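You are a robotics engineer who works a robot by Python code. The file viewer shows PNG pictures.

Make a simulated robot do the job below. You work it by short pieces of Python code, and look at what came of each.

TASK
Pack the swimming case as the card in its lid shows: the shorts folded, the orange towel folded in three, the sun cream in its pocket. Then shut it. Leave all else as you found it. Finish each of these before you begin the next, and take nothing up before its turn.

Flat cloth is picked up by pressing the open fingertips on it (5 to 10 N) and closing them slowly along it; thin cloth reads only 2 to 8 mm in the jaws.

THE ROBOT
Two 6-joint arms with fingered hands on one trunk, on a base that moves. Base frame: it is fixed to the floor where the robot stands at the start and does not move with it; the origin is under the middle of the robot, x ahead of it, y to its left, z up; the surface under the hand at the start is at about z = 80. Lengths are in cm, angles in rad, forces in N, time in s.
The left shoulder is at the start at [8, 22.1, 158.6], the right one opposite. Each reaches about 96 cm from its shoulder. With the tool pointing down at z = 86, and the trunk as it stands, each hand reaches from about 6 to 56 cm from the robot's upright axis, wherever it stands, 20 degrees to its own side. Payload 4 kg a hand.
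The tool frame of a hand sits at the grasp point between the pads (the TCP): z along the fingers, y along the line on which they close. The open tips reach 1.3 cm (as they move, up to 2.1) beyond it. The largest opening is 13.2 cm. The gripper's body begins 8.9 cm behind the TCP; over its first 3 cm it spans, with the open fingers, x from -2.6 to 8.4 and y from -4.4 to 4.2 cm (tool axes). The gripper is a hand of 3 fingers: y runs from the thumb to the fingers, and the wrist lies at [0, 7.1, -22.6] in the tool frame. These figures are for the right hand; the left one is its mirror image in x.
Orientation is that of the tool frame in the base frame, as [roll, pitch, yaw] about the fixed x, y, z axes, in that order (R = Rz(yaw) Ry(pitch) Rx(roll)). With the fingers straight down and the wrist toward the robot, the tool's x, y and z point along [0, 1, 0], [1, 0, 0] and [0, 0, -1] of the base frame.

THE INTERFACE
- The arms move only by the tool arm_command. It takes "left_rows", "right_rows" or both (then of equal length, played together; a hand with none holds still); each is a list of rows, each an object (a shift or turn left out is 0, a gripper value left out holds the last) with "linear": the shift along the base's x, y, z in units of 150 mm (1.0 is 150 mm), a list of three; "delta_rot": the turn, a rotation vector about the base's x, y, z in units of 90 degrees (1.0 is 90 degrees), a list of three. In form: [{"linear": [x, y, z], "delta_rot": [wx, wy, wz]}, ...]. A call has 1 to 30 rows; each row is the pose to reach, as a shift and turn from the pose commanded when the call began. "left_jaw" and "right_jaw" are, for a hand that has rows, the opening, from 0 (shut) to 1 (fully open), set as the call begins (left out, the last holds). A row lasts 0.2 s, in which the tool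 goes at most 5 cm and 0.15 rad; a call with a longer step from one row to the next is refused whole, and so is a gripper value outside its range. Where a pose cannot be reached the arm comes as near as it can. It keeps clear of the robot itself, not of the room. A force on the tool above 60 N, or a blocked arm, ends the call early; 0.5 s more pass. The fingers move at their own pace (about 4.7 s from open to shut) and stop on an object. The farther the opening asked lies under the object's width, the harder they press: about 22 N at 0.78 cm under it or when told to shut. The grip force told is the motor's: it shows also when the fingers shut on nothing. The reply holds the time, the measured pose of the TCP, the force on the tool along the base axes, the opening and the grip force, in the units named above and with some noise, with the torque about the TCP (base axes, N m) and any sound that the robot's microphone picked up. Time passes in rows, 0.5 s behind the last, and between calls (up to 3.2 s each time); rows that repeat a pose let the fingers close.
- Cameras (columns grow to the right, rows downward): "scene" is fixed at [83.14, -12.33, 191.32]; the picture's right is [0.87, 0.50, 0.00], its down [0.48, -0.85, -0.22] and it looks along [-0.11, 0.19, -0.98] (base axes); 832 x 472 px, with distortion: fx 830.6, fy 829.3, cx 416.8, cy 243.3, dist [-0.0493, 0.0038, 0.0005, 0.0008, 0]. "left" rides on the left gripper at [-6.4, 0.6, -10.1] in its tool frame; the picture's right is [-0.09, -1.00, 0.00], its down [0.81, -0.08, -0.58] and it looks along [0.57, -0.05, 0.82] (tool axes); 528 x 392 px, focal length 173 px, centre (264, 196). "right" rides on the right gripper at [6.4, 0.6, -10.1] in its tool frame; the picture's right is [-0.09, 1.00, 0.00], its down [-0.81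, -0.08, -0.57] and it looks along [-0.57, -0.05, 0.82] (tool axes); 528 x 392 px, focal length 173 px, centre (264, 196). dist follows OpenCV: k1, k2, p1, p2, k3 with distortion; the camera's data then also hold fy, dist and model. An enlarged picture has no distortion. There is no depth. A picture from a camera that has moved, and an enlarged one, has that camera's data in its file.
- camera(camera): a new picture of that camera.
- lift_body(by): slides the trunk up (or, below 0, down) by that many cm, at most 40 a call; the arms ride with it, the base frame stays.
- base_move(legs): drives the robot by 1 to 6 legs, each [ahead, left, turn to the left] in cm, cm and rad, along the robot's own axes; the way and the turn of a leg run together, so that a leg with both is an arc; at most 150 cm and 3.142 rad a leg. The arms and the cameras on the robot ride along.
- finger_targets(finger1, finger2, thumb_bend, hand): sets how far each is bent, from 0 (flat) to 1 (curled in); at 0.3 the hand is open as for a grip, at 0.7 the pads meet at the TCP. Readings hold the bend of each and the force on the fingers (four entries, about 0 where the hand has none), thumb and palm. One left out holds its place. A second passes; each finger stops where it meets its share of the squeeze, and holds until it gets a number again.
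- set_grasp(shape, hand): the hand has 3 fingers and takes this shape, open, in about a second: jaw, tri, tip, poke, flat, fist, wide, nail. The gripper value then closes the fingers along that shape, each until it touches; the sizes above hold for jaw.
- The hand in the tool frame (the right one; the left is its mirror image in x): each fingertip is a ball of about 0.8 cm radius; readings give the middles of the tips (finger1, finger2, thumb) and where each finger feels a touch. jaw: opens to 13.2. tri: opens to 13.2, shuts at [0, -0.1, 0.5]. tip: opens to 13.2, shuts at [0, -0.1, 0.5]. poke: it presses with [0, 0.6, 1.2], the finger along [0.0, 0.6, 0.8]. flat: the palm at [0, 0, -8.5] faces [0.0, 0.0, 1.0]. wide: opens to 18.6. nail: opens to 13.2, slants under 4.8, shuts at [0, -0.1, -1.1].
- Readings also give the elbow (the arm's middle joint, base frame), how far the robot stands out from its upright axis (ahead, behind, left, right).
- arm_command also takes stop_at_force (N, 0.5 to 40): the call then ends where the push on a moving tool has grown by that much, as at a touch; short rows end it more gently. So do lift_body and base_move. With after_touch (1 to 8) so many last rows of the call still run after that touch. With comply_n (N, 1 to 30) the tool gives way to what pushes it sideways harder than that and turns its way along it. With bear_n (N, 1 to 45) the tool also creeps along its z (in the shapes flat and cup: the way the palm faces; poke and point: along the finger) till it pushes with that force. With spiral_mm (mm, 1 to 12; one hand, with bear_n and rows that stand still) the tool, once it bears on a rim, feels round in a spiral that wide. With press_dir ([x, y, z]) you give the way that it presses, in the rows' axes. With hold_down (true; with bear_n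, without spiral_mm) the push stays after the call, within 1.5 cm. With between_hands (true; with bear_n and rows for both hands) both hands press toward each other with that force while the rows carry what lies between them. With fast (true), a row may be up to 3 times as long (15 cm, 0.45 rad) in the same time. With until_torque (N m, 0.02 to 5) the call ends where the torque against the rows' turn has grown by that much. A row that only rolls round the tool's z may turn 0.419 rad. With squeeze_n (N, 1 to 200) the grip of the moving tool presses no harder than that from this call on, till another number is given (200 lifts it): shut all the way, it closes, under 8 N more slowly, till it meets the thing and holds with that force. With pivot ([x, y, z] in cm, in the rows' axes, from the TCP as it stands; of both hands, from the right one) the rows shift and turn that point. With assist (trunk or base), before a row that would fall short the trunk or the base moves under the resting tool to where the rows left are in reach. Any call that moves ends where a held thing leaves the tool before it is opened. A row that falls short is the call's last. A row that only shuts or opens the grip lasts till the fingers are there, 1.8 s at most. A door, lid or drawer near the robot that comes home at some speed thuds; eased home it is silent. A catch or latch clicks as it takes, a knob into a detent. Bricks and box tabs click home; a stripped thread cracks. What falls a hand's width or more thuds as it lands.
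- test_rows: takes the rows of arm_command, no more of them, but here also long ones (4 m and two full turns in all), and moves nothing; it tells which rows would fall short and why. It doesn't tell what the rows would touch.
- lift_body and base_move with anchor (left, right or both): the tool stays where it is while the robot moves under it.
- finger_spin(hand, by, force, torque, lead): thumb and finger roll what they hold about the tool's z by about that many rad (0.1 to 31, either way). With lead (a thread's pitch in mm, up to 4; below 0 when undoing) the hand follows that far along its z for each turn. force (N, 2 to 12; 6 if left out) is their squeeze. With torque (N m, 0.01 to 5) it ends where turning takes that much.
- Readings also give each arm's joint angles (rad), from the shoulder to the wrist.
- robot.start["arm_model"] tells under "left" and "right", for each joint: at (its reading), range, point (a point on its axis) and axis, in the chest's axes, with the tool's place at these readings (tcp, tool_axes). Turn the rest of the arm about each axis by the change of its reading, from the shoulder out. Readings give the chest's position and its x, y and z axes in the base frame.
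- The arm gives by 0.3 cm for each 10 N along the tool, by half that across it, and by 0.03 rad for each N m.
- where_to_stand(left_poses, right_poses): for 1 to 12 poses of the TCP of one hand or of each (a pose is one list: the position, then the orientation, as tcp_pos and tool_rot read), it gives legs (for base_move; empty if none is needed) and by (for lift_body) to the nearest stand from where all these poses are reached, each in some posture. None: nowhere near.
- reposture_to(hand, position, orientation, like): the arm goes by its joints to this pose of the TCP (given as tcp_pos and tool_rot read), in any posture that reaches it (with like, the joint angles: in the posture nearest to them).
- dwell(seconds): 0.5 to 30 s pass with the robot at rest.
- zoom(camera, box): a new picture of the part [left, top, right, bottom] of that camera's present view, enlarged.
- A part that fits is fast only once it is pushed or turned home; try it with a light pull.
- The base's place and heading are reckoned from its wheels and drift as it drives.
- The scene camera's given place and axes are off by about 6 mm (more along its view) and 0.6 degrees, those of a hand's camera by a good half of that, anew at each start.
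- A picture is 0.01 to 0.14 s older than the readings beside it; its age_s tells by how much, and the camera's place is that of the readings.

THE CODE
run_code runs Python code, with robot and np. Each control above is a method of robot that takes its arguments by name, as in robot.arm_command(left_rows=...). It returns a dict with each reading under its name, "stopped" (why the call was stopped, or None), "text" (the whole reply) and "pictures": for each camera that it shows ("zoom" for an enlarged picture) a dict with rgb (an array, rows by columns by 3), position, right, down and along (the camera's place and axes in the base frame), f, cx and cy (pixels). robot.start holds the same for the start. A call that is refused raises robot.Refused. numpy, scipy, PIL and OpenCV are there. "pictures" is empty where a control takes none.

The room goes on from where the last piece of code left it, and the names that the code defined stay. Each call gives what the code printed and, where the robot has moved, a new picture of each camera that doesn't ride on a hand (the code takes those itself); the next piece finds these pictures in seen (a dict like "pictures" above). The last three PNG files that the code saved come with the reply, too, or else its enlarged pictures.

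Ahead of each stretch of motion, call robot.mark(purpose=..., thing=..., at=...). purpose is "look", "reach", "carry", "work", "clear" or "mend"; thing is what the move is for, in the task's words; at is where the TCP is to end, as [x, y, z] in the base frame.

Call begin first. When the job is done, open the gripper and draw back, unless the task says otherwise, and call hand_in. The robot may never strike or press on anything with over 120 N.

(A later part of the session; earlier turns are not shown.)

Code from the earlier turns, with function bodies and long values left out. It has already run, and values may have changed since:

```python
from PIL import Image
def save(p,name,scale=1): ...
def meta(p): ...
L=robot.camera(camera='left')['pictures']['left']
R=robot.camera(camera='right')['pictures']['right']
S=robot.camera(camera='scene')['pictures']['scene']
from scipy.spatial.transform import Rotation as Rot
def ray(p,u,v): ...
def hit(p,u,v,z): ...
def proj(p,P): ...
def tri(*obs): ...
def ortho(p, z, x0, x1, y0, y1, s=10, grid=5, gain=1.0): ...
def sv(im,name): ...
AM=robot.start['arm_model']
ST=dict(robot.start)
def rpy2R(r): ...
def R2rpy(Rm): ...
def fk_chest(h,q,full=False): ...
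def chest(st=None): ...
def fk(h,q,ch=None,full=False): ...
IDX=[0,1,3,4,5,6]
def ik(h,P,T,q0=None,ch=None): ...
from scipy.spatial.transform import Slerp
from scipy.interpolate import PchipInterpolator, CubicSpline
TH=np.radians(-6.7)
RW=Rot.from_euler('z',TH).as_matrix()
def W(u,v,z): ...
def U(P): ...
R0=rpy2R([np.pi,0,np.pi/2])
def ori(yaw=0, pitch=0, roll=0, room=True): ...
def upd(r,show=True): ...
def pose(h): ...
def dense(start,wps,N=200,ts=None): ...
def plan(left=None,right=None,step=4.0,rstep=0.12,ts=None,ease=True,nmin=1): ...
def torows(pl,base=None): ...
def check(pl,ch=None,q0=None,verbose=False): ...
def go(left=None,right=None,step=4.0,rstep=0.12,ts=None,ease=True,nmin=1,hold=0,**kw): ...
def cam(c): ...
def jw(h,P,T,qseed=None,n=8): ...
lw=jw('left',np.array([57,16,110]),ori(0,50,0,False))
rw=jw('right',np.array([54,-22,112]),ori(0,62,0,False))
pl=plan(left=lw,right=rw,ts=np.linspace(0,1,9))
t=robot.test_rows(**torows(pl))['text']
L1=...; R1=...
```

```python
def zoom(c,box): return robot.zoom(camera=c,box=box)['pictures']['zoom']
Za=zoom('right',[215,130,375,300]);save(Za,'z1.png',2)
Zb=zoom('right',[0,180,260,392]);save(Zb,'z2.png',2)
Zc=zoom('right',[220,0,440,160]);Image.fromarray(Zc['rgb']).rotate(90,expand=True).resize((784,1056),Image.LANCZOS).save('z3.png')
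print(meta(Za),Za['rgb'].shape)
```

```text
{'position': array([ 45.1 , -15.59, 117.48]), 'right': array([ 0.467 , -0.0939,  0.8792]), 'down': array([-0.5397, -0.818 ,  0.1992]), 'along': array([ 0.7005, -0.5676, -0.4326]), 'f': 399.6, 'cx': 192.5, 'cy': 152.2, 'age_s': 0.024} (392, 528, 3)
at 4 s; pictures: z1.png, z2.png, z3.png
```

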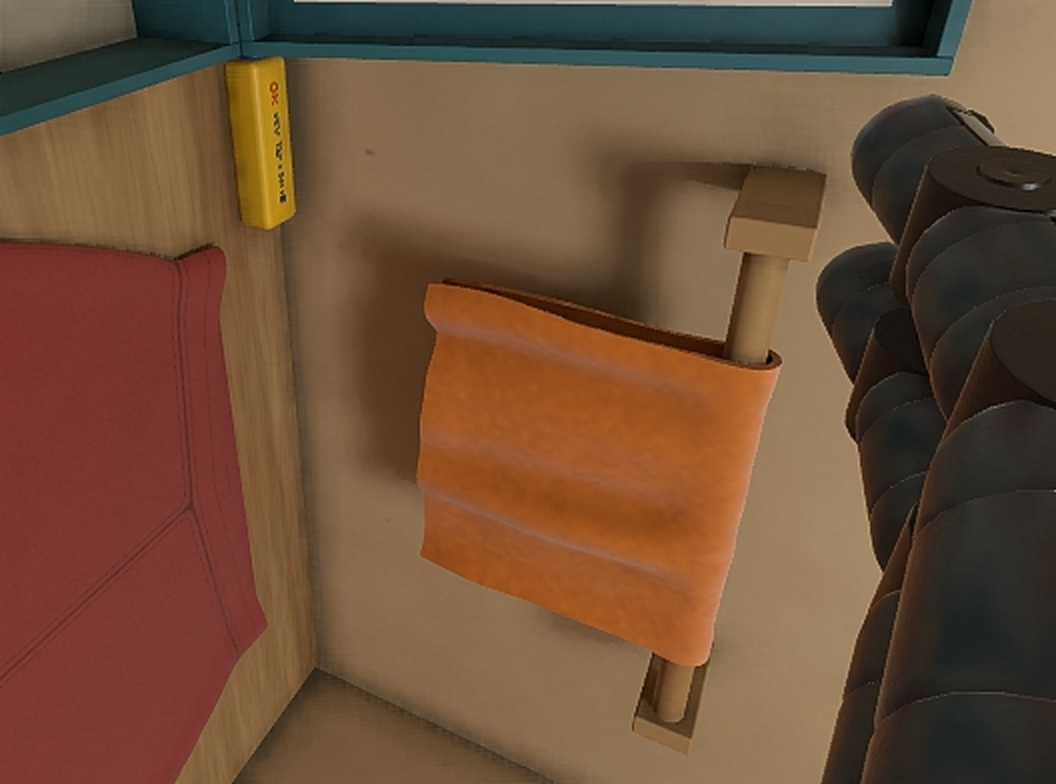

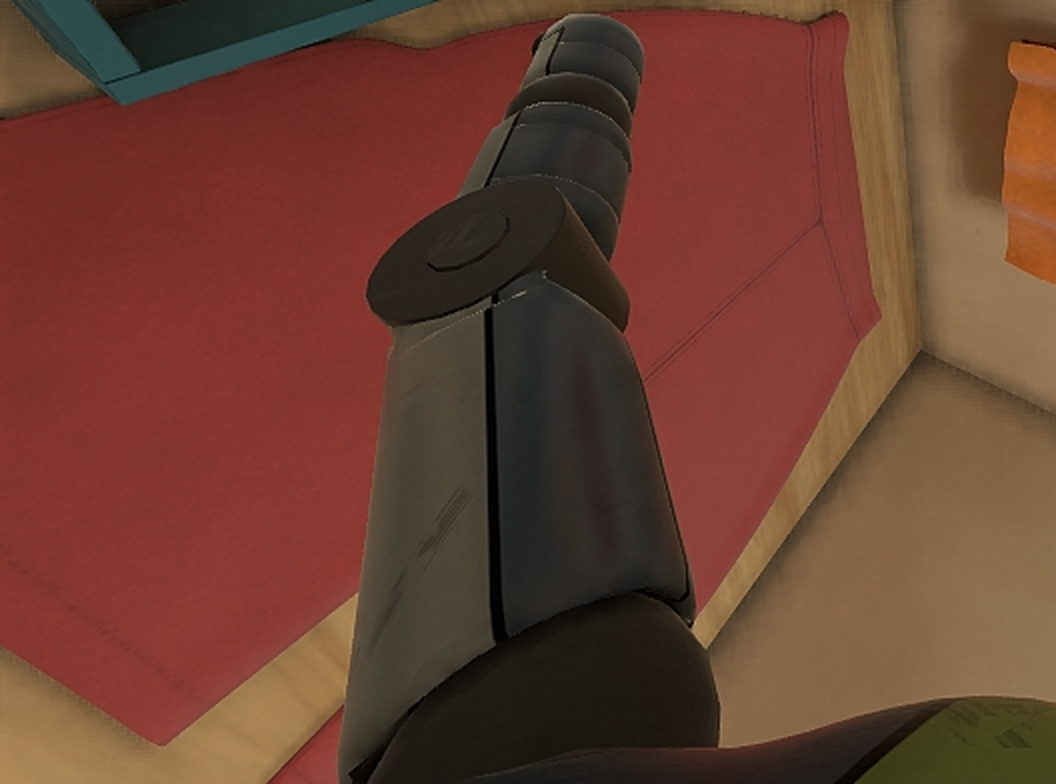

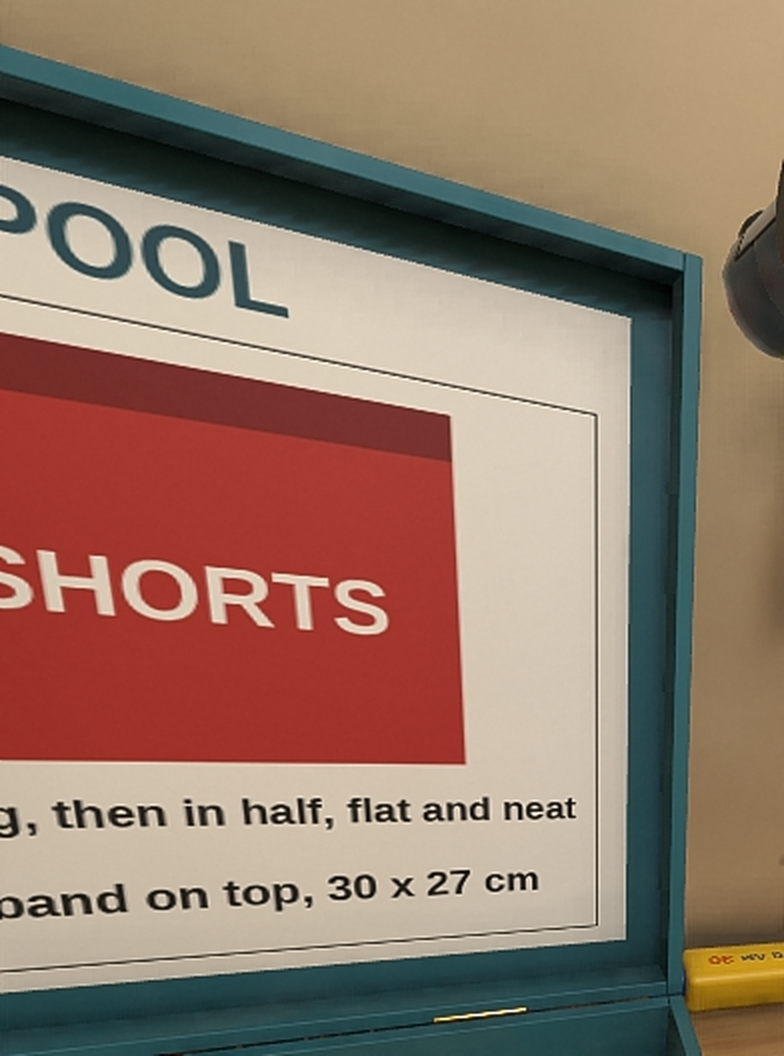

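```python
def T2(n,*o):
    X,e=tri(*o);print(n,U(X).round(1),e);return X
T2('waist R',(R,329,292.5),(Za,132.5,314));T2('seam',(R,324.5,252),(Za,95.5,255));T2('table corner',(R,340,312.5),(Za,158,333.5))
T2('hinge R',(R,451,110),(Za,119,24));T2('towel LL',(R,475.5,271.5),(Za,214,143));T2('case FR',(R,121,103),(R1,33,208))
T2('wall spot',(R,498.5,190.5),(Za,185,76.5));T2('bottle',(R,479,126),(Za,141,30))
T2('case FL',(L,483,219),(L1,393,210));T2('hinge L',(L,245,128),(L1,256,137));T2('div',(L,285,130),(L1,282,141.5))
T2('lid top L',(L1,81.5,143.5),(S,716,136))
def orthoW(p,z,u0,u1,v0,v1,s=10,grid=5,gain=1.0):
    q=dict(p)
    for k in('position','right','down','along'): q[k]=RW.T@np.array(p[k])
    return ortho(q,z,u0,u1,v0,v1,s,grid,gain)
a=orthoW(R,80.3,25,100,-95,-10,s=12);b=orthoW(R1,80.3,25,100,-95,-10,s=12)
sv(a,'a.png');sv(b,'b.png');sv(orthoW(seen['scene'],87.5,30,105,-35,45,s=12,gain=1.5),'c.png')
```

```text
waist R [ 87.1 -75.8  79.5] [0.27, 0.27]
seam [ 81.4 -55.7  78.8] [0.11, 0.11]
table corner [ 95.1 -91.4  79.2] [0.51, 0.51]
hinge R [ 87.9 -19.9  84.3] [0.13, 0.13]
towel LL [ 87.6 -34.   97.7] [0.24, 0.24]
case FR [ 48.5 -19.6  87.4] [0.07, 0.07]
wall spot [109.1 -33.7  81.1] [0.05, 0.05]
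bottle [ 94.5 -22.1  82.9] [0.2, 0.2]
case FL [48.  32.5 86.7] [1.23, 1.23]
hinge L [83.4 33.9 87.1] [0.09, 0.09]
div [77.1 32.9 83.4] [0.05, 0.05]
lid top L [ 90.3  33.8 121.7] [0.16, 0.16]
at 4 s; pictures: a.png, b.png, c.png
```

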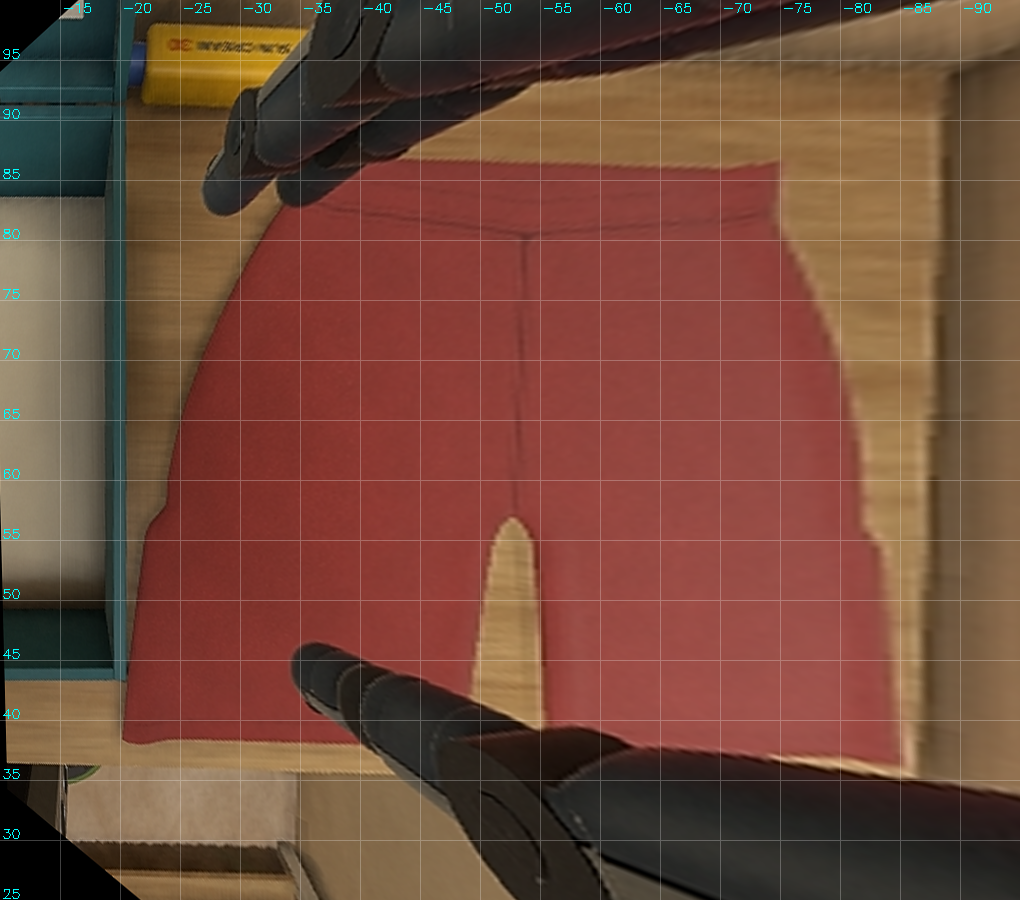

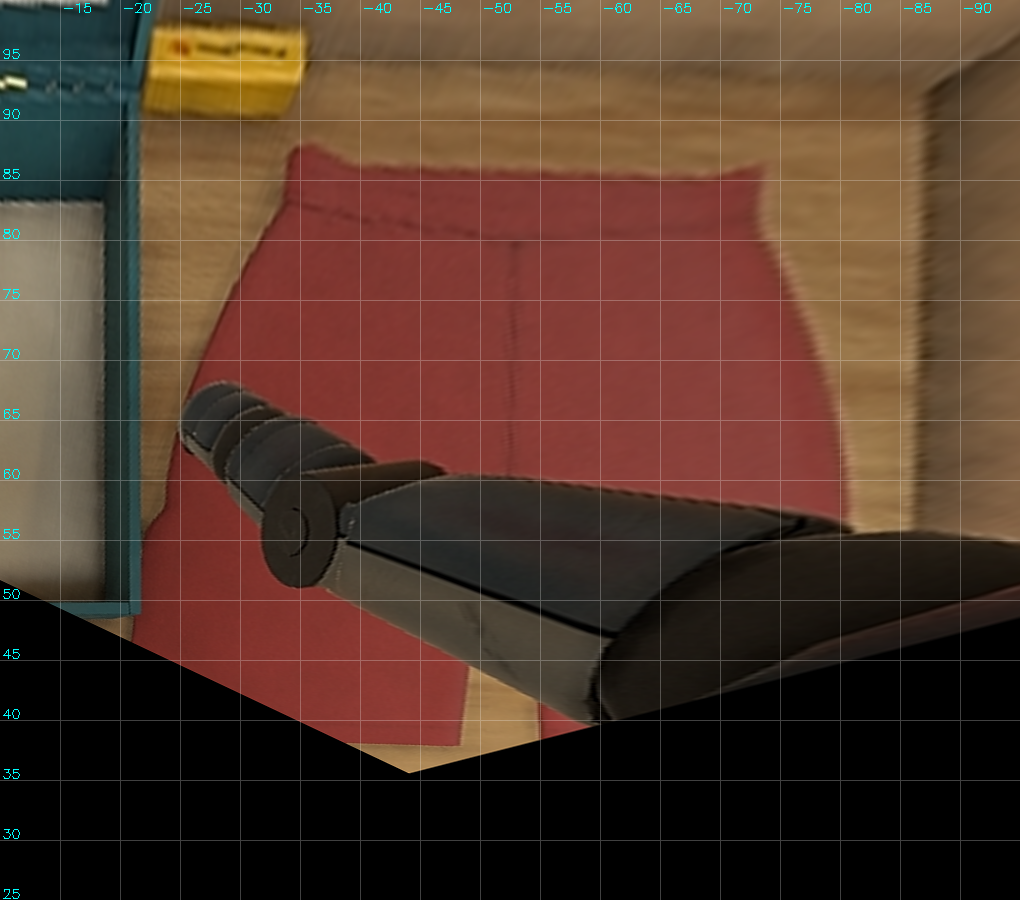

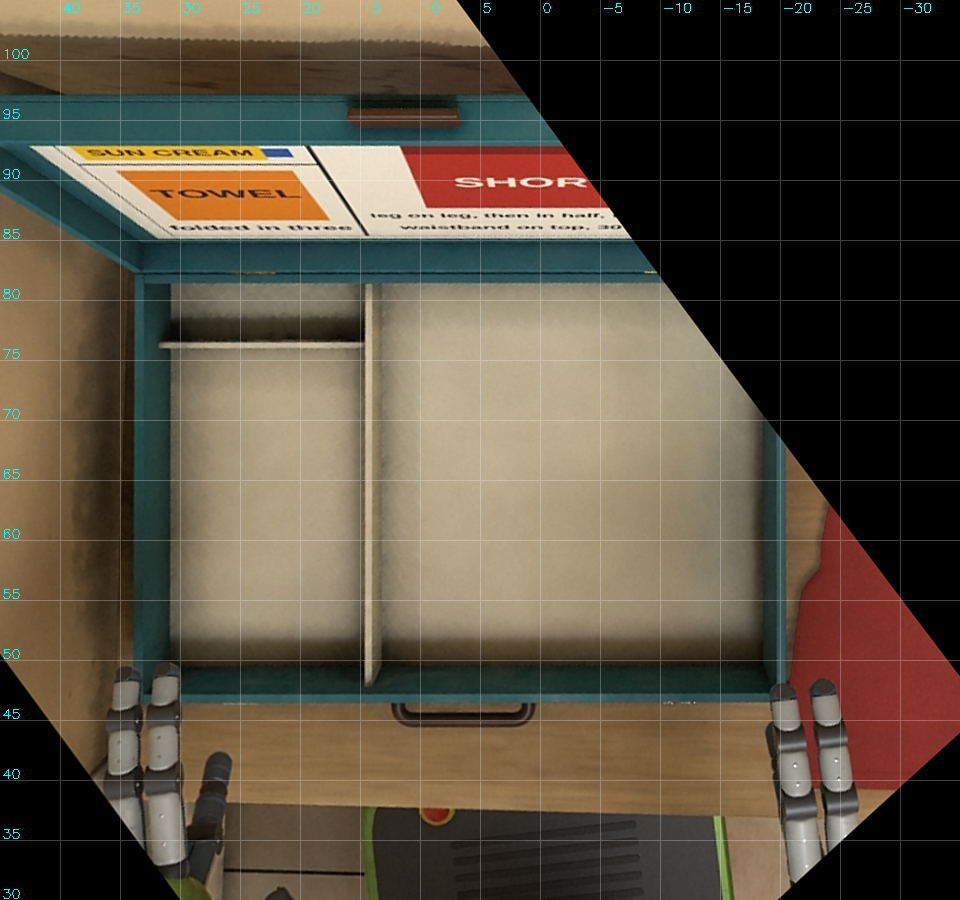

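```python
for z in(20,30):
    print(z,[hit(S,*p,z).round(1) for p in[(105,103),(33,208),(183,147),(210,115),(62,285),(80,47)]])
def chest_at(u,v,hd,z):
    Rz=Rot.from_euler('z',TH+np.radians(hd)).as_matrix()
    C0=np.array(robot.start['chest axes']).T
    return W(u,v,0)+Rz@np.array([0.67,-0.2,z]),Rz@C0
rng=np.random.default_rng(0)
def iks(h,P,T,ch,n=10):
    rg=np.array(AM[h]['range']);sol=[]
    for k in range(n):
        q0=np.array([0,.3,0,1.2,rng.uniform(-2.5,2.5),rng.uniform(-1.8,1.8),rng.uniform(-2.8,2.8)])
        q,e=ik(h,P,T,q0,ch)
        if e<.1 and not any(np.abs(q-s).max()<.05 for s in sol): sol.append(q)
    return sol
for st in[(5,-52,0,128),(15,-50,-15,142),(18,-50,-10,145)]:
    ch=chest_at(*st);print('stand',st)
    for yaw in(0,30,45,60,90):
        print('  R yaw',yaw,[q.round(2).tolist() for q in iks('right',W(41,-81,81),ori(yaw),ch,6)])
    for yaw in(-90,-135,-170,135,90):
        print('  L yaw',yaw,[q.round(2).tolist() for q in iks('left',W(83,-71,81),ori(yaw),ch,6)])
```

```text
20 [array([-12.2,  14.9,  20. ]), array([-12.1, -12.9,  20. ]), array([ 8.8, 14.9, 20. ]), array([ 9.8, 24.1, 20. ]), array([  3.2, -23.6,  20. ]), array([-25.1,  23.3,  20. ])]
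30 [array([-6.6, 13.3, 30. ]), array([ -6.5, -12.8,  30. ]), array([13.1, 13.3, 30. ]), array([14.1, 21.9, 30. ]), array([  7.9, -22.9,  30. ]), array([-18.7,  21.2,  30. ])]
stand (5, -52, 0, 128)
  R yaw 0 []
  R yaw 30 []
  R yaw 45 []
  R yaw 60 []
  R yaw 90 [[-0.01, -0.21, 0.0, 2.28, 2.38, 1.95, 1.24]]
  L yaw -90 []
  L yaw -135 []
  L yaw -170 []
  L yaw 135 []
  L yaw 90 []
stand (15, -50, -15, 142)
  R yaw 0 []
  R yaw 30 []
  R yaw 45 []
  R yaw 60 [[-0.21, -0.28, 0.0, 1.92, -0.65, -1.93, -1.24], [-0.21, -0.28, 0.0, 1.93, 2.49, 1.93, 1.9]]
  R yaw 90 [[-0.25, -0.38, 0.0, 2.0, 2.44, 1.6, 1.53], [-0.25, -0.38, 0.0, 2.0, -0.7, -1.6, -1.61]]
  L yaw -90 []
  L yaw -135 []
  L yaw -170 []
  L yaw 135 [[-0.35, 0.82, 0.0, 0.38, 0.22, -0.53, 2.82]]
  L yaw 90 []
stand (18, -50, -10, 145)
  R yaw 0 []
  R yaw 30 []
  R yaw 45 [[-0.06, -0.37, 0.0, 1.9, -0.57, -1.95, -1.0], [-0.06, -0.37, 0.0, 1.9, 2.57, 1.95, 2.14]]
  R yaw 60 [[-0.1, -0.41, 0.0, 1.93, 2.5, 1.82, 1.96], [-0.1, -0.41, 0.0, 1.93, -0.64, -1.81, -1.18]]
  R yaw 90 [[-0.14, -0.51, 0.0, 1.99, 2.44, 1.48, 1.6], [-0.14, -0.5, 0.0, 1.99, -0.7, -1.48, -1.54]]
  L yaw -90 []
  L yaw -135 []
  L yaw -170 []
  L yaw 135 []
  L yaw 90 []
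at 4 s; pictures: none, as the robot has not moved
```

```python
tgt=W(25,-24,97)
rw=jw('right',tgt,ori(45,8),np.array([0,-.5,0,1.7,-.5,-1.6,-.9]))
print([U(w[0]).round(1) for w in rw])
pl=plan(right=rw,ts=np.linspace(0,1,9));check(pl);t=robot.test_rows(**torows(pl))['text'];print(t)
if 'fall short' not in t:
    robot.mark(purpose='reach',thing='shorts',at=tgt.round(1).tolist())
    go(right=rw,ts=np.linspace(0,1,9))
    R2=cam('right');save(R2,'r.png',2)
```

```text
[array([ 52.8, -16.4, 109.2]), array([ 49.5, -17.3, 106.5]), array([ 45.8, -18.2, 104. ]), array([ 42. , -19.3, 101.9]), array([ 38. , -20.4, 100.1]), array([ 33.7, -21.6,  98.6]), array([ 29.4, -22.8,  97.6]), array([ 25., -24.,  97.])]
right n 11 worst 0.0 qend [-0.   -0.58  0.    2.11 -0.46 -1.94 -0.71] maxdq 0.07
every row is in reach
right fingertips at the last pose, as now bent (base frame): [[27.2, -21.2, 97.1], [28.7, -23.1, 97.4], [16.3, -31.4, 95.9]]
t=7.3 stopped=None
 left uvz=[ 54.56  22.52 110.13] F=[0.2, 0.1, 0.5] w=13.19 gf=0.0 q=[-0.17 -0.01  0.    1.96 -0.03 -1.78  0.16]
 right uvz=[ 25.03 -23.98  97.  ] F=[0.4, 0.7, 0.4] w=13.19 gf=0.0 q=[-0.01 -0.59  0.    2.12 -0.45 -1.94 -0.7 ]
 right joints allow a turn about the tool's z of: [0.175, -1.745]
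at 7 s; pictures: scene, r.png
```

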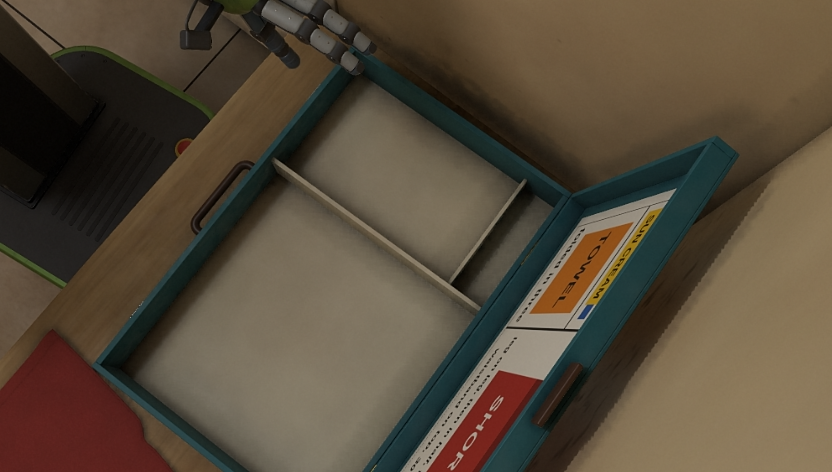

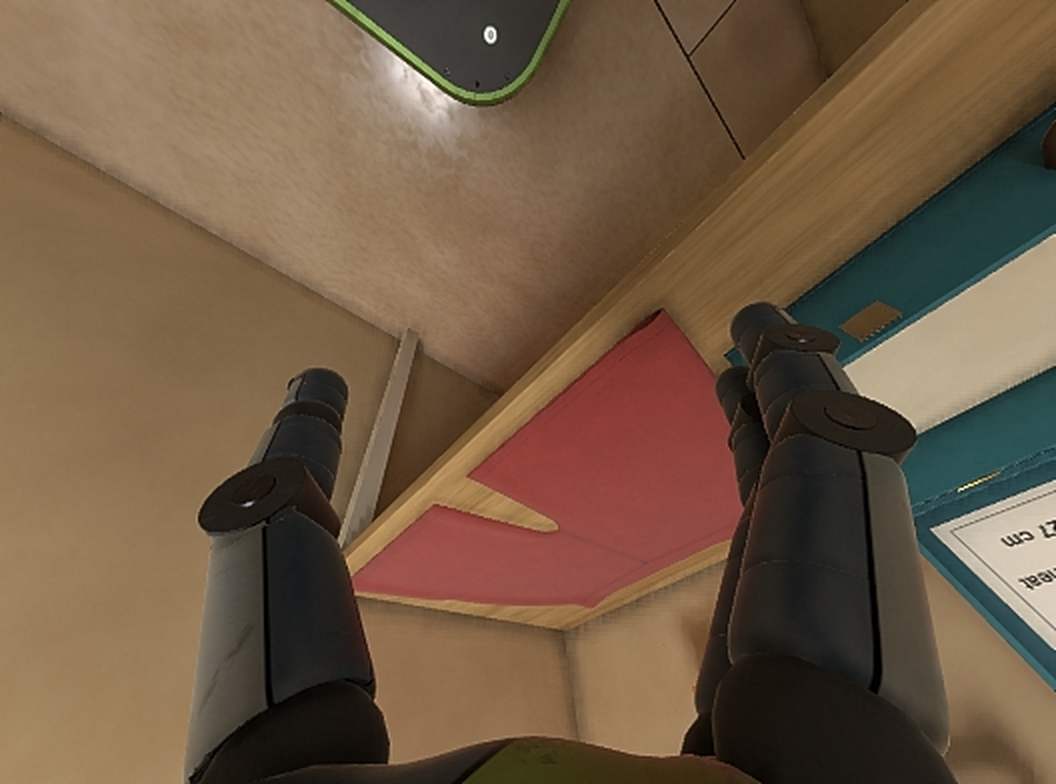

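```python
sv(orthoW(R2,0,-40,100,-110,50,s=6,grid=10),'a.png')
sv(orthoW(R2,80,25,100,-95,-10,s=12),'b.png')
Zd=zoom('right',[165,140,385,330]);save(Zd,'z1.png',2)
for z in(15,20,25,30): print(z,[hit(R2,*p,z).round(1) for p in[(164,0),(229,48),(243,52),(261,42),(284,0)]])
T2('hem L',(R,86.7,99.7),(R2,332,154.5));T2('inner hem L',(R1,44.5,381.5),(R2,234,238.5));T2('crotch',(R,233,248),(R2,279.5,264.5));T2('hem R',(R,183,304.5),(R2,176.5,296))
T2('waist R',(R,329,292.5),(Za,132.5,314),(R2,296,304));T2('corner',(R,340,312.5),(Za,158,333.5),(R2,283,315))
```

```text
15 [array([ -9.6, -23.8,  15. ]), array([ 14.2, -23. ,  15. ]), array([ 19.4, -21.1,  15. ]), array([ 23.9, -14.5,  15. ]), array([24.7, -0.5, 15. ])]
20 [array([ -8.1, -23.6,  20. ]), array([ 14.3, -22.9,  20. ]), array([ 19.3, -21.1,  20. ]), array([ 23.5, -14.9,  20. ]), array([24.3, -1.6, 20. ])]
25 [array([ -6.7, -23.5,  25. ]), array([ 14.5, -22.8,  25. ]), array([ 19.1, -21.1,  25. ]), array([ 23.1, -15.2,  25. ]), array([23.9, -2.7, 25. ])]
30 [array([ -5.2, -23.3,  30. ]), array([ 14.7, -22.7,  30. ]), array([ 19. , -21.1,  30. ]), array([ 22.8, -15.6,  30. ]), array([23.5, -3.9, 30. ])]
hem L [ 39.3 -20.2  81.2] [0.01, 0.01]
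inner hem L [ 38.1 -47.7  81.2] [0.12, 0.12]
crotch [ 57.2 -52.1  80.9] [0.07, 0.07]
hem R [ 38.5 -80.4  82.2] [0.16, 0.16]
waist R [ 85.2 -71.9  81.7] [0.41, 0.56, 0.19]
corner [ 93.5 -88.2  80.6] [0.54, 0.61, 0.11]
at 7 s; pictures: a.png, b.png, z1.png
```

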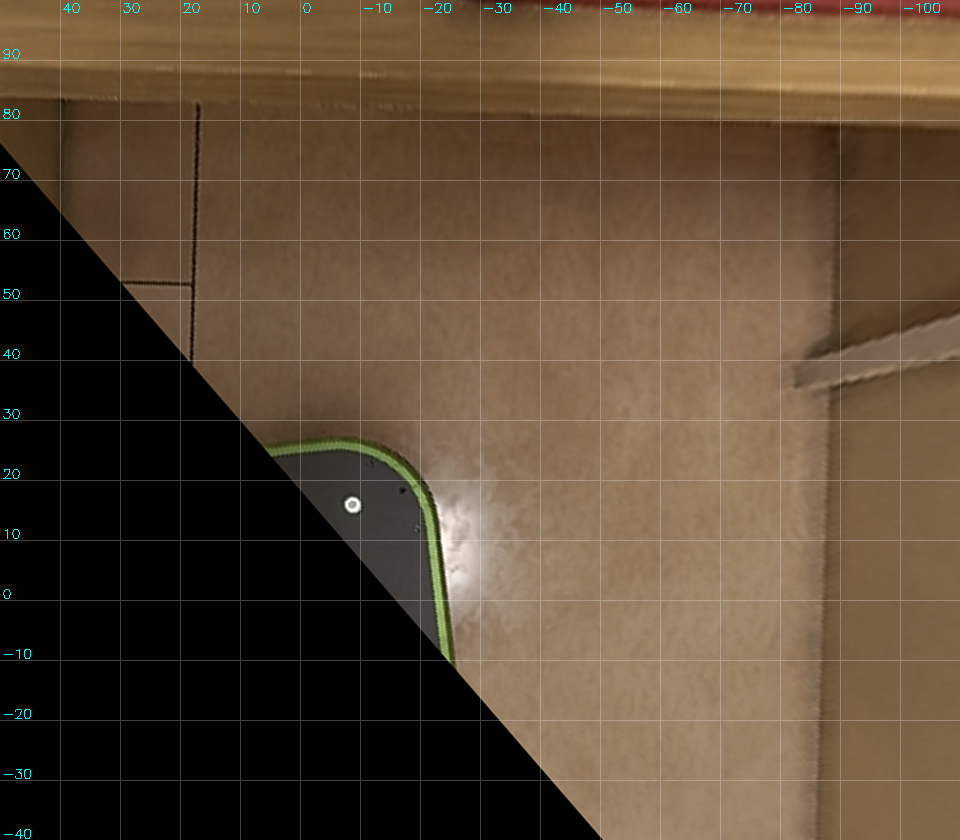

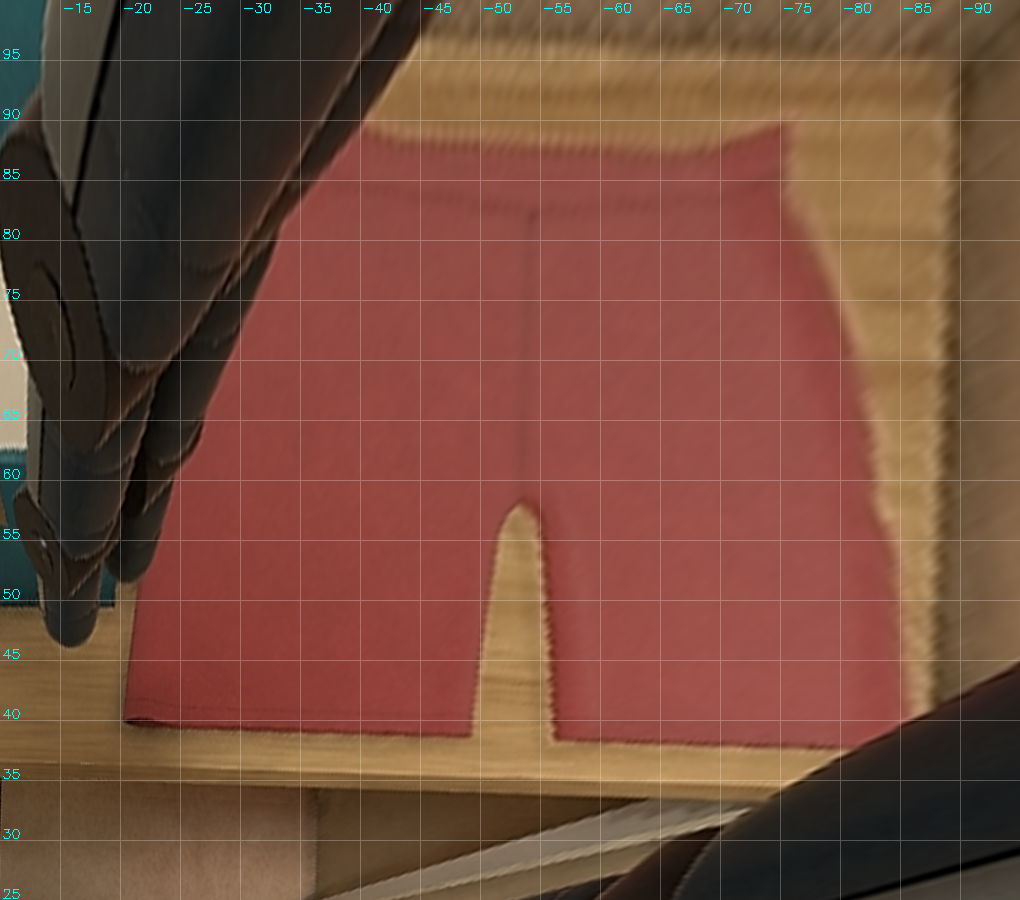

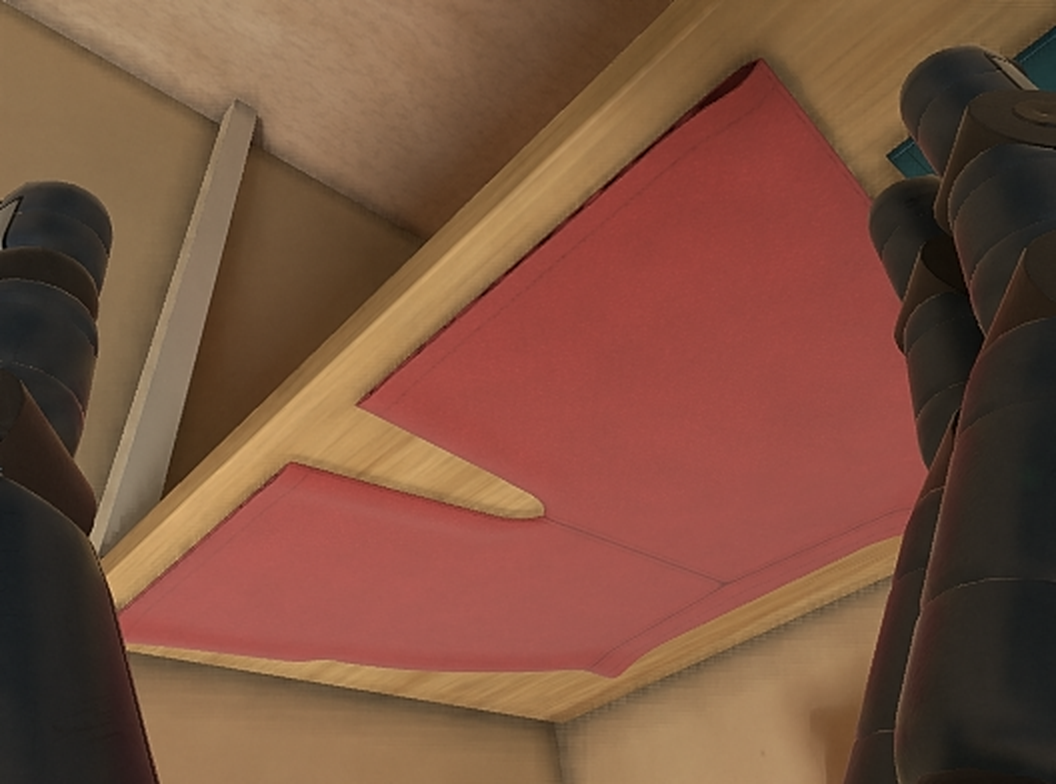

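```python
def rot(a,t): return Rot.from_rotvec(np.array(a)/np.linalg.norm(a)*t).as_matrix()
def Rx(t):c,s=np.cos(t),np.sin(t);return np.array([[1,0,0],[0,c,-s],[0,s,c]])
def Ry(t):c,s=np.cos(t),np.sin(t);return np.array([[c,0,s],[0,1,0],[-s,0,c]])
def Rz(t):c,s=np.cos(t),np.sin(t);return np.array([[c,-s,0],[s,c,0],[0,0,1]])
G={}
for h in('left','right'):
    q=np.zeros(7);P,T,pts=fk_chest(h,q,True)
    def ax(i):
        q1=q.copy();q1[i]=.1;return Rot.from_matrix(fk_chest(h,q1)[1]@T.T).as_rotvec()/.1
    print(h,[p.round(2).tolist() for p in pts],P.round(2),T.round(3).tolist(),[ax(i).round(3).tolist() for i in IDX])
    G[h]=dict(S=pts[1],E=pts[3],Wr=pts[5],T=T,wt=T.T@(pts[5]-P),ax={i:ax(i) for i in IDX});print(G[h]['wt'])
```

```text
left [[7.38, 22.12, 10.4], [7.42, 22.12, 0.04], [7.46, 22.12, -11.21], [11.35, 22.12, -37.45], [7.59, 22.11, -48.41], [7.68, 22.1, -71.66], [7.71, 22.1, -78.66]] [ 16.85  22.09 -93.46] [[-0.0, 0.764, 0.646], [1.0, 0.0, -0.0], [-0.0, 0.646, -0.764]] [[-0.004, 0.0, 1.0], [0.0, -1.0, 0.0], [0.0, -1.0, 0.0], [-0.004, 0.0, 1.0], [0.0, -1.0, 0.0], [-0.004, 0.0, 1.0]]
[ 5.94831276e-04  7.07593494e+00 -2.25590102e+01]
right [[7.38, -22.04, 10.41], [7.42, -22.04, 0.05], [7.46, -22.04, -11.2], [11.35, -22.05, -37.43], [7.59, -22.05, -48.39], [7.68, -22.06, -71.65], [7.71, -22.06, -78.64]] [ 16.85 -22.06 -93.44] [[-0.0, 0.764, 0.646], [1.0, 0.0, -0.0], [-0.0, 0.646, -0.764]] [[0.004, -0.0, -1.0], [0.0, -1.0, 0.0], [0.0, -1.0, 0.0], [0.004, -0.0, -1.0], [0.0, -1.0, 0.0], [0.004, -0.0, -1.0]]
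[-2.35482447e-03  7.06801614e+00 -2.25618468e+01]
at 7 s; pictures: none, as the robot has not moved
```

```python
C00=np.array(robot.start['chest axes']).T
T00=Ry(0.0037)@G['left']['T'];WT=np.array([0,7.07,-22.56])
L1_=np.hypot(3.79,37.5);A1=np.arctan2(3.79,37.5);L2_=np.hypot(3.8,34.2);A2=np.arctan2(-3.8,34.2)
RG=np.array(AM['left']['range'])
def wrap(a): return (a+np.pi)%(2*np.pi)-np.pi
def aik(h,P,T,st):
    # room frame; st=(u,v,heading deg,z) ; returns list of (q,margin,S,E,Wr)
    s=1 if h=='left' else -1;H=Rz(np.radians(st[2]))
    S_=np.array([st[0],st[1],st[3]])+H@np.array([8.09,s*22.08-.2,0])
    Wr=P+T@WT;d=H.T@(Wr-S_);r=np.hypot(d[0],d[1]);a1=np.arctan2(d[1],d[0])
    if abs(a1)>RG[0,1]: a1=wrap(a1+np.pi);r=-r
    D=np.hypot(r,d[2]);c=(D*D-L1_**2-L2_**2)/(2*L1_*L2_)
    if c>1: return [(None,-(D-L1_-L2_)/10-.2,S_,(S_+Wr)/2,Wr)]
    b=np.arccos(max(c,-1));q4=b+A1-A2
    up=np.arctan2(r,-d[2])-np.arctan2(L2_*np.sin(b),L1_+L2_*np.cos(b));q2=up-A1
    E=S_+H@Rz(a1)@np.array([L1_*np.sin(up),0,-L1_*np.cos(up)])
    M=(H@Rz(a1)@Ry(-(q2+q4))).T@T@T00.T
    out=[]
    for sg in(1,-1):
        be=sg*np.arccos(np.clip(M[2,2],-1,1));al=np.arctan2(sg*M[1,2],sg*M[0,2]);ga=np.arctan2(sg*M[2,1],-sg*M[2,0])
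        q=np.array([s*a1,q2,0,q4,s*al,-be,s*ga])
        mg=min(np.minimum(q-RG[:,0],RG[:,1]-q)[IDX].min(),b-.25)
        out.append((q,mg,S_,E,Wr))
    return out
def stand():
    x,y,hd=ST['robot x, y, heading'];p=U([x,y,0]);return (p[0],p[1],np.degrees(hd-TH),ST['chest position'][2])
def poseU(h): p,r=pose(h);return U(p),RW.T@r
def oriU(yaw=0,pitch=0,roll=0): return ori(yaw,pitch,roll,False)
print(stand(),[a[0].round(2) for a in aik('right',*poseU('right'),stand())],ST['right_joint angles'],[a[0].round(2) for a in aik('left',*poseU('left'),stand())],ST['left_joint angles'])
def balls(h,P,T,S_,E,Wr):
    s=1 if h=='right' else -1;B=[]
    for t,r in[((0,0,-1),2.2),((0,2,-5),2.6),((0,-2,-5),2.6),((0,1.5,-10),3.0),((0,-1.5,-10),3.0),((s*6.4,.6,-10.1),2.3),((0,1,-15),4.2),((0,4,-19),4.2)]: B.append(np.r_[P+T@np.array(t),r])
    for f in np.linspace(0,1,6): B.append(np.r_[Wr+(E-Wr)*f,4.8+1.2*f])
    for f in np.linspace(.2,1,5): B.append(np.r_[E+(S_-E)*f,6.5])
    return np.array(B)
def boxd(B,lo,hi):
    d=np.maximum(np.maximum(np.array(lo)-B[:,:3],B[:,:3]-np.array(hi)),0);return (np.linalg.norm(d,axis=1)-B[:,3]).min()
OBS={'wallR':((-100,-200,0),(200,-87.3,300)),'wallL':((30,36,0),(200,200,300)),'back':((93.5,-200,0),(200,200,300)),'towel':((86,-70,96),(95,-26,122)),'lid':((83,-20.5,87),(95,34,123)),'case':((47.5,-20.5,70),(83,34,87.5))}
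def clear(h,B,st,obs=OBS):
    d={k:boxd(B,*b) for k,b in obs.items()}
    d['table']=boxd(B[3:],(35,-88,76),(95,36,80))
    Bl=B[:-4].copy();Bl[:,:3]=(Bl[:,:3]-np.array([st[0],st[1],0]))@Rz(np.radians(st[2]))
    d['body']=min(boxd(Bl,(-30,-14,0),(-9,14,200)),boxd(Bl,(-10,-13,st[3]-20),(13,13,st[3]+30)))
    return d
def pair(B1,B2): return (np.linalg.norm(B1[:-2,None,:3]-B2[None,:-2,:3],axis=2)-B1[:-2,None,3]-B2[None,:-2,3]).min()
def standok(st):
    H=Rz(np.radians(st[2]));o=np.array([st[0],st[1],0])
    col=max((o+H@np.array([x,y,0]))[0] for x in(-9,-30) for y in(-14,14))
    return min(33-col,st[1]+87-31,36-31-st[1],np.hypot(st[0]-37.5,st[1]+84)-35)
def evalpath(paths,sts,obs=OBS,detail=False):
    # paths: {h:[(P,T),...]}; returns joint margin, clearance
    Bs={};jm=9;cl={};br={}
    for h,pp in paths.items():
        sol=[aik(h,P,T,st) for (P,T),st in zip(pp,sts)]
        best=None
        for k in(0,1):
            ss=[s[min(k,len(s)-1)] for s in sol];m=min(s[1] for s in ss)
            if m>0 and len(ss)>1:
                j=np.abs(np.diff([s[0] for s in ss],axis=0)).max()
                if j>2.5: m=-.1
            if best is None or m>best[0]: best=(m,ss,k)
        jm=min(jm,best[0]);br[h]=[None if s[0] is None else s[0].round(2).tolist() for s in best[1]]
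        Bs[h]=[balls(h,P,T,*s[2:]) for (P,T),s in zip(pp,best[1])]
        for B,st in zip(Bs[h],sts):
            for k,v in clear(h,B,st,obs).items(): cl[h[0]+k]=min(cl.get(h[0]+k,99),v)
    if len(Bs)==2: cl['pair']=min(pair(a,b) for a,b in zip(Bs['left'],Bs['right']))
    return (jm,cl,br) if detail else (jm,min(cl.values()))
def fold1(near,yn,yf,le=30,n=7,pf=0):
    far='left' if near=='right' else 'right';out={near:[],far:[]}
    for th in np.linspace(0,np.pi,n):
        l=-le*th/np.pi
        out[near].append((np.array([42,-52-28.5*np.cos(th),81+27*np.sin(th)]),oriU(yn,0,l)))
        out[far].append((np.array([82-2*np.sin(th),-52.7-17.5*np.cos(th),81+17*np.sin(th)]),oriU(yf,pf+10*np.sin(th),l)))
    return out
import itertools,time
t0=time.time();res=[]
for k in range(9000):
    near=rng.choice(['left','right']);st=(rng.uniform(5,36),rng.uniform(-56,-10),rng.uniform(-80,50),rng.uniform(135,158))
    if standok(st)<0: continue
    yn=rng.choice([0,45,90,135,180,-45,-90,-135]);yf=rng.choice([0,90,180,-90,-135,135,-45,45])
    pp=fold1(near,yn,yf,n=5)
    if any(max(s[1] for s in aik(h,*pp[h][i],st))<0.02 for h in pp for i in(0,4,2)): continue
    jm,c=evalpath(pp,[st]*5);res.append((min(jm*20,c),jm,c,near,yn,yf,np.round(st)))
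res.sort(key=lambda r:-r[0]);print(len(res),time.time()-t0)
for r in res[:15]: print(r)
```

```text
(np.float64(-0.10805267639435705), np.float64(0.1484069375872178), np.float64(6.757295779513083), 158.55) [array([-0.01, -0.59,  0.  ,  2.12, -0.45, -1.94, -0.7 ]), array([-0.01, -0.59,  0.  ,  2.12,  2.69,  1.94,  2.44])] [-0.009, -0.593, 0.0, 2.121, -0.452, -1.936, -0.696] [array([-0.17, -0.01,  0.  ,  1.96, -0.03, -1.78,  0.16]), array([-0.17, -0.01,  0.  ,  1.96,  3.11,  1.78, -2.98])] [-0.169, -0.014, 0.0, 1.962, -0.033, -1.775, 0.162]
3 2.512237071990967
(np.float64(-5.04618397250106), np.float64(-0.05378348460680327), np.float64(-5.04618397250106), np.str_('right'), np.int64(-135), np.int64(180), array([ 10., -38., -63., 140.]))
(np.float64(-7.275283045518508), np.float64(-0.053388724859559034), np.float64(-7.275283045518508), np.str_('right'), np.int64(-135), np.int64(180), array([ 11., -39., -44., 142.]))
(np.float64(-7.478805409177722), np.float64(-0.09440568479522371), np.float64(-7.478805409177722), np.str_('right'), np.int64(-135), np.int64(180), array([ 20., -30., -58., 144.]))
at 7 s; pictures: none, as the robot has not moved
```

```python
from scipy.optimize import differential_evolution
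def mk(x,near,yn,yf,le=30):
    u,v,hd,z,ride,dyn,dyf,pf=x
    far='left' if near=='right' else 'right';out={near:[],far:[]};sts=[]
    a=np.arcsin(min(ride/2/28.5,1))
    ths=[0,(np.pi/2-a)/2,np.pi/2-a,np.pi/2+a,(1.5*np.pi+a)/2,np.pi]
    for i,th in enumerate(ths):
        f=[0,.25,.5,.5,.75,1][i];l=-le*f
        c=np.cos(th);cf=17.5*c
        if i in(2,3): cf=28.5*c
        out[near].append((np.array([42,-52-28.5*c,81+27*np.sin(th)]),oriU(yn+dyn*f,0,l)))
        out[far].append((np.array([82-2*np.sin(th),-52.7-cf,81+17*np.sin(th)]),oriU(yf+dyf*f,pf+10*np.sin(th),l)))
        sts.append((u,v+(ride if i>2 else 0),hd,z))
    return out,sts
def score(x,*a):
    pp,sts=mk(x,*a);jm,c=evalpath(pp,sts)
    return -min(jm*20,c,standok(sts[0])+3,standok(sts[-1])+3)
res=[];t0=time.time()
for near,yn,yf in[('right',0,180),('right',45,180),('right',90,180),('right',0,-90),('right',45,-135),('right',90,-90),('left',180,180),('left',135,90),('left',90,90),('left',180,90)]:
    s=differential_evolution(score,[(5,36),(-56,-15),(-85,50),(130,158.5),(0,30),(-25,25),(-25,25),(0,10)],args=(near,yn,yf),maxiter=14,popsize=6,seed=1,polish=False)
    pp,sts=mk(s.x,near,yn,yf);jm,cl,br=evalpath(pp,sts,detail=True)
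    print(near,yn,yf,round(-s.fun,1),s.x.round(0),round(jm,2),{k:round(v,1) for k,v in cl.items() if v<3},round(time.time()-t0))
```

```text
right 0 180 -5.6 [ 31. -19. -69. 148.  30.  18.  15.  10.] -0.28 {'rwallR': np.float64(2.0), 'rcase': np.float64(1.0), 'ltowel': np.float64(1.9), 'lcase': np.float64(2.4)} 3
right 45 180 1.0 [ 25. -23. -67. 148.  29.  16. -23.   9.] 0.05 {'rwallR': np.float64(2.7), 'rcase': np.float64(1.9), 'ltowel': np.float64(1.8), 'llid': np.float64(2.0), 'lcase': np.float64(2.0), 'pair': np.float64(2.5)} 5
right 90 180 1.9 [ 23. -28. -68. 148.  29.  13. -24.  10.] 0.4 {'rwallR': np.float64(2.2), 'rcase': np.float64(2.9), 'ltowel': np.float64(1.9), 'llid': np.float64(2.0), 'lcase': np.float64(2.0), 'pair': np.float64(2.7)} 8
right 0 -90 -6.5 [ 36. -55.   4. 146.  29. -13. -14.   6.] -0.24 {'rwallR': np.float64(-6.5), 'rcase': np.float64(1.1), 'rbody': np.float64(-4.8), 'ltowel': np.float64(1.5), 'lbody': np.float64(1.0), 'pair': np.float64(-1.8)} 10
right 45 -135 -0.2 [ 25. -24. -75. 144.  27.  17. -20.   2.] 0.01 {'rwallR': np.float64(2.7), 'rcase': np.float64(2.0), 'rbody': np.float64(1.9), 'ltowel': np.float64(1.0), 'lcase': np.float64(2.6), 'pair': np.float64(-0.0)} 13
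right 90 -90 0.6 [ 24. -43. -67. 154.  30.  24.  -4.   4.] 0.09 {'rwallR': np.float64(2.2), 'rcase': np.float64(2.5), 'rbody': np.float64(2.0), 'ltowel': np.float64(1.1), 'pair': np.float64(0.6)} 16
left 180 180 -4.3 [ 15. -51.  43. 136.   7. -15. -14.   4.] -0.09 {'lwallR': np.float64(2.0), 'lcase': np.float64(1.1), 'lbody': np.float64(-4.3), 'rtowel': np.float64(1.7), 'pair': np.float64(-4.0)} 18
left 135 90 -3.6 [ 20. -53.  45. 140.   9.  15.  22.   4.] -0.06 {'lwallR': np.float64(2.7), 'lcase': np.float64(0.5), 'lbody': np.float64(-3.6), 'rtowel': np.float64(0.8), 'rlid': np.float64(0.1), 'pair': np.float64(-3.6)} 21
left 90 90 -2.3 [ 35. -54.  24. 155.  26.  -7.  17.   2.] 0.07 {'lwallR': np.float64(2.2), 'lcase': np.float64(0.0), 'lbody': np.float64(1.6), 'rtowel': np.float64(-0.2), 'rlid': np.float64(-1.1), 'pair': np.float64(-2.3)} 23
left 180 90 -1.7 [ 31. -54.  20. 154.  27. -22.  19.   2.] 0.02 {'lwallR': np.float64(2.0), 'lcase': np.float64(1.2), 'lbody': np.float64(-1.7), 'rtowel': np.float64(0.1), 'rlid': np.float64(-0.5), 'pair': np.float64(-1.6)} 26
at 7 s; pictures: none, as the robot has not moved
```

```python
def mk(x,le=30):
    u,v,hd,z,ride,yn,yf,dyn,dyf,pf=x
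    out={'right':[],'left':[]};sts=[]
    a=np.arcsin(min(ride/2/28.5,1))
    ths=[0,(np.pi/2-a)/2,np.pi/2-a,np.pi/2+a,(1.5*np.pi+a)/2,np.pi]
    for i,th in enumerate(ths):
        f=[0,.25,.5,.5,.75,1][i];l=-le*f
        c=np.cos(th);cf=17.5*c
        if i in(2,3): cf=28.5*c
        out['right'].append((np.array([41,-52-28.5*c,81+27*np.sin(th)]),oriU(yn+dyn*f,0,l)))
        out['left'].append((np.array([83-2*np.sin(th),-52.7-cf,81+17*np.sin(th)]),oriU(yf+dyf*f,pf*min(1,f*2),l)))
        sts.append((u,v+(ride if i>2 else 0),hd,z))
    return out,sts
def score(x):
    pp,sts=mk(x);jm,cl,_=evalpath(pp,sts,detail=True)
    hard=min(jm*25,cl['pair'],cl['rbody'],cl['lbody'],standok(sts[0])+3,standok(sts[-1])+3)
    soft=min(v for k,v in cl.items() if k not in('pair','rbody','lbody'))
    return -(min(hard,6)+min(soft,2.5)*1.5)+.02*x[4]+.01*(abs(x[7])+abs(x[8]))
t0=time.time()
for yr in[(80,110),(125,150),(165,195),(250,290)]:
    s=differential_evolution(score,[(5,36),(-56,-10),(-90,-20),(130,158.5),(0,24),(55,100),yr,(-15,15),(-20,20),(0,25)],maxiter=40,popsize=6,seed=1,polish=False)
    pp,sts=mk(s.x);jm,cl,br=evalpath(pp,sts,detail=True)
    print(round(-s.fun,1),s.x.round(0).tolist(),round(jm,2),{k:float(round(v,1)) for k,v in cl.items() if v<7},standok(sts[0]).round(1),round(time.time()-t0))
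    print('   ',br['left'][0],br['left'][-1],br['right'][0],br['right'][-1])
```

```text
1.6 [23.0, -23.0, -57.0, 143.0, 22.0, 97.0, 100.0, 10.0, -15.0, 13.0] 0.24 {'rwallR': 2.2, 'rcase': 3.7, 'rtable': 5.9, 'rbody': 5.8, 'lback': 2.0, 'ltowel': -2.3, 'llid': -0.5, 'lcase': 3.7, 'ltable': 5.7, 'pair': 6.1} 2.9 9
    [0.09, 0.64, 0.0, 0.71, 0.46, -0.76, 2.41] [0.39, 0.07, 0.0, 1.34, 1.25, -0.84, 1.42] [-0.2, 0.17, 0.0, 1.43, -0.47, -1.06, -2.37] [-1.41, -0.12, 0.0, 1.57, -1.18, -1.72, -1.54]
4.6 [24.0, -25.0, -56.0, 145.0, 24.0, 100.0, 148.0, 13.0, 8.0, 12.0] 0.25 {'rwallR': 2.2, 'rcase': 3.5, 'rtable': 6.0, 'rbody': 5.8, 'lback': 5.3, 'ltowel': -0.4, 'llid': 2.0, 'lcase': 2.0, 'ltable': 4.6, 'lbody': 6.5, 'pair': 6.0} 3.0 17
    [-0.02, 0.59, 0.0, 0.71, -0.42, -0.7, -2.48] [0.18, 0.01, 0.0, 1.38, -0.55, -0.28, -2.11] [-0.2, 0.11, 0.0, 1.44, -0.47, -1.0, -2.37] [-1.44, -0.12, 0.0, 1.5, -1.16, -1.68, -1.53]
4.2 [24.0, -25.0, -57.0, 144.0, 24.0, 99.0, 171.0, 8.0, -17.0, 8.0] 0.24 {'rwallR': 2.2, 'rcase': 3.7, 'rtable': 5.9, 'rbody': 5.6, 'lback': 5.9, 'ltowel': -0.2, 'llid': 2.0, 'lcase': 2.1, 'ltable': 4.6, 'lbody': 6.7, 'pair': 5.3} 2.2 26
    [-0.04, 0.62, 0.0, 0.7, -0.66, -0.94, -1.98] [0.23, -0.0, 0.0, 1.43, -0.12, -0.32, -2.55] [-0.22, 0.1, 0.0, 1.47, -0.47, -1.03, -2.37] [-1.44, -0.12, 0.0, 1.53, -1.17, -1.74, -1.49]
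-0.4 [24.0, -36.0, -71.0, 152.0, 23.0, 94.0, 250.0, 11.0, 11.0, 0.0] 0.05 {'rwallR': 2.2, 'rcase': 3.8, 'rtable': 5.9, 'rbody': 2.3, 'lwallR': 5.7, 'lback': 6.5, 'ltowel': -0.7, 'llid': 3.9, 'lcase': 5.5, 'ltable': 5.9, 'pair': 1.8} -1.5 34
    [0.36, 0.56, 0.0, 0.54, -0.59, -1.52, -0.88] [0.8, 0.04, 0.0, 1.32, -0.2, -1.35, -1.21] [-0.67, 0.15, 0.0, 1.18, -0.67, -0.97, -1.94] [-1.82, 0.2, 0.0, 0.9, -1.07, -1.73, -1.12]
at 7 s; pictures: none, as the robot has not moved
```

```python
def leg_to(u,v,hd):
    s=stand();dth=np.radians(hd-s[2]);d=Rz(np.radians(s[2])).T@np.array([u-s[0],v-s[1],0])
    k=1 if abs(dth)<1e-6 else (dth/2)/np.sin(dth/2)
    w=Rz(-dth/2)@d*k;return [float(w[0]),float(w[1]),float(dth)]
lg=leg_to(23,-25,-56);print(lg)
robot.mark(purpose='reach',thing='shorts',at=W(41,-79,90).round(1).tolist())
upd(robot.base_move(legs=[lg]));print(np.round(stand(),2))
L3=cam('left');R3=cam('right');save(L3,'l.png',2);save(R3,'r.png',2)
```

```text
[33.11514368938662, -13.920158579342173, -1.0953214410004446]
t=11.1 stopped=None
 left uvz=[ 67.   -64.52 110.09] F=[0.3, -0.1, 0.7] w=13.19 gf=0.0 q=[-0.17 -0.01  0.    1.96 -0.03 -1.78  0.16]
 right uvz=[ 12.33 -58.23  97.03] F=[0.2, 0.2, 0.2] w=13.19 gf=0.0 q=[-0.01 -0.59  0.    2.12 -0.45 -1.94 -0.7 ]
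[ 23.01 -25.29 -57.41 158.55]
at 11 s; pictures: scene, l.png, r.png
```

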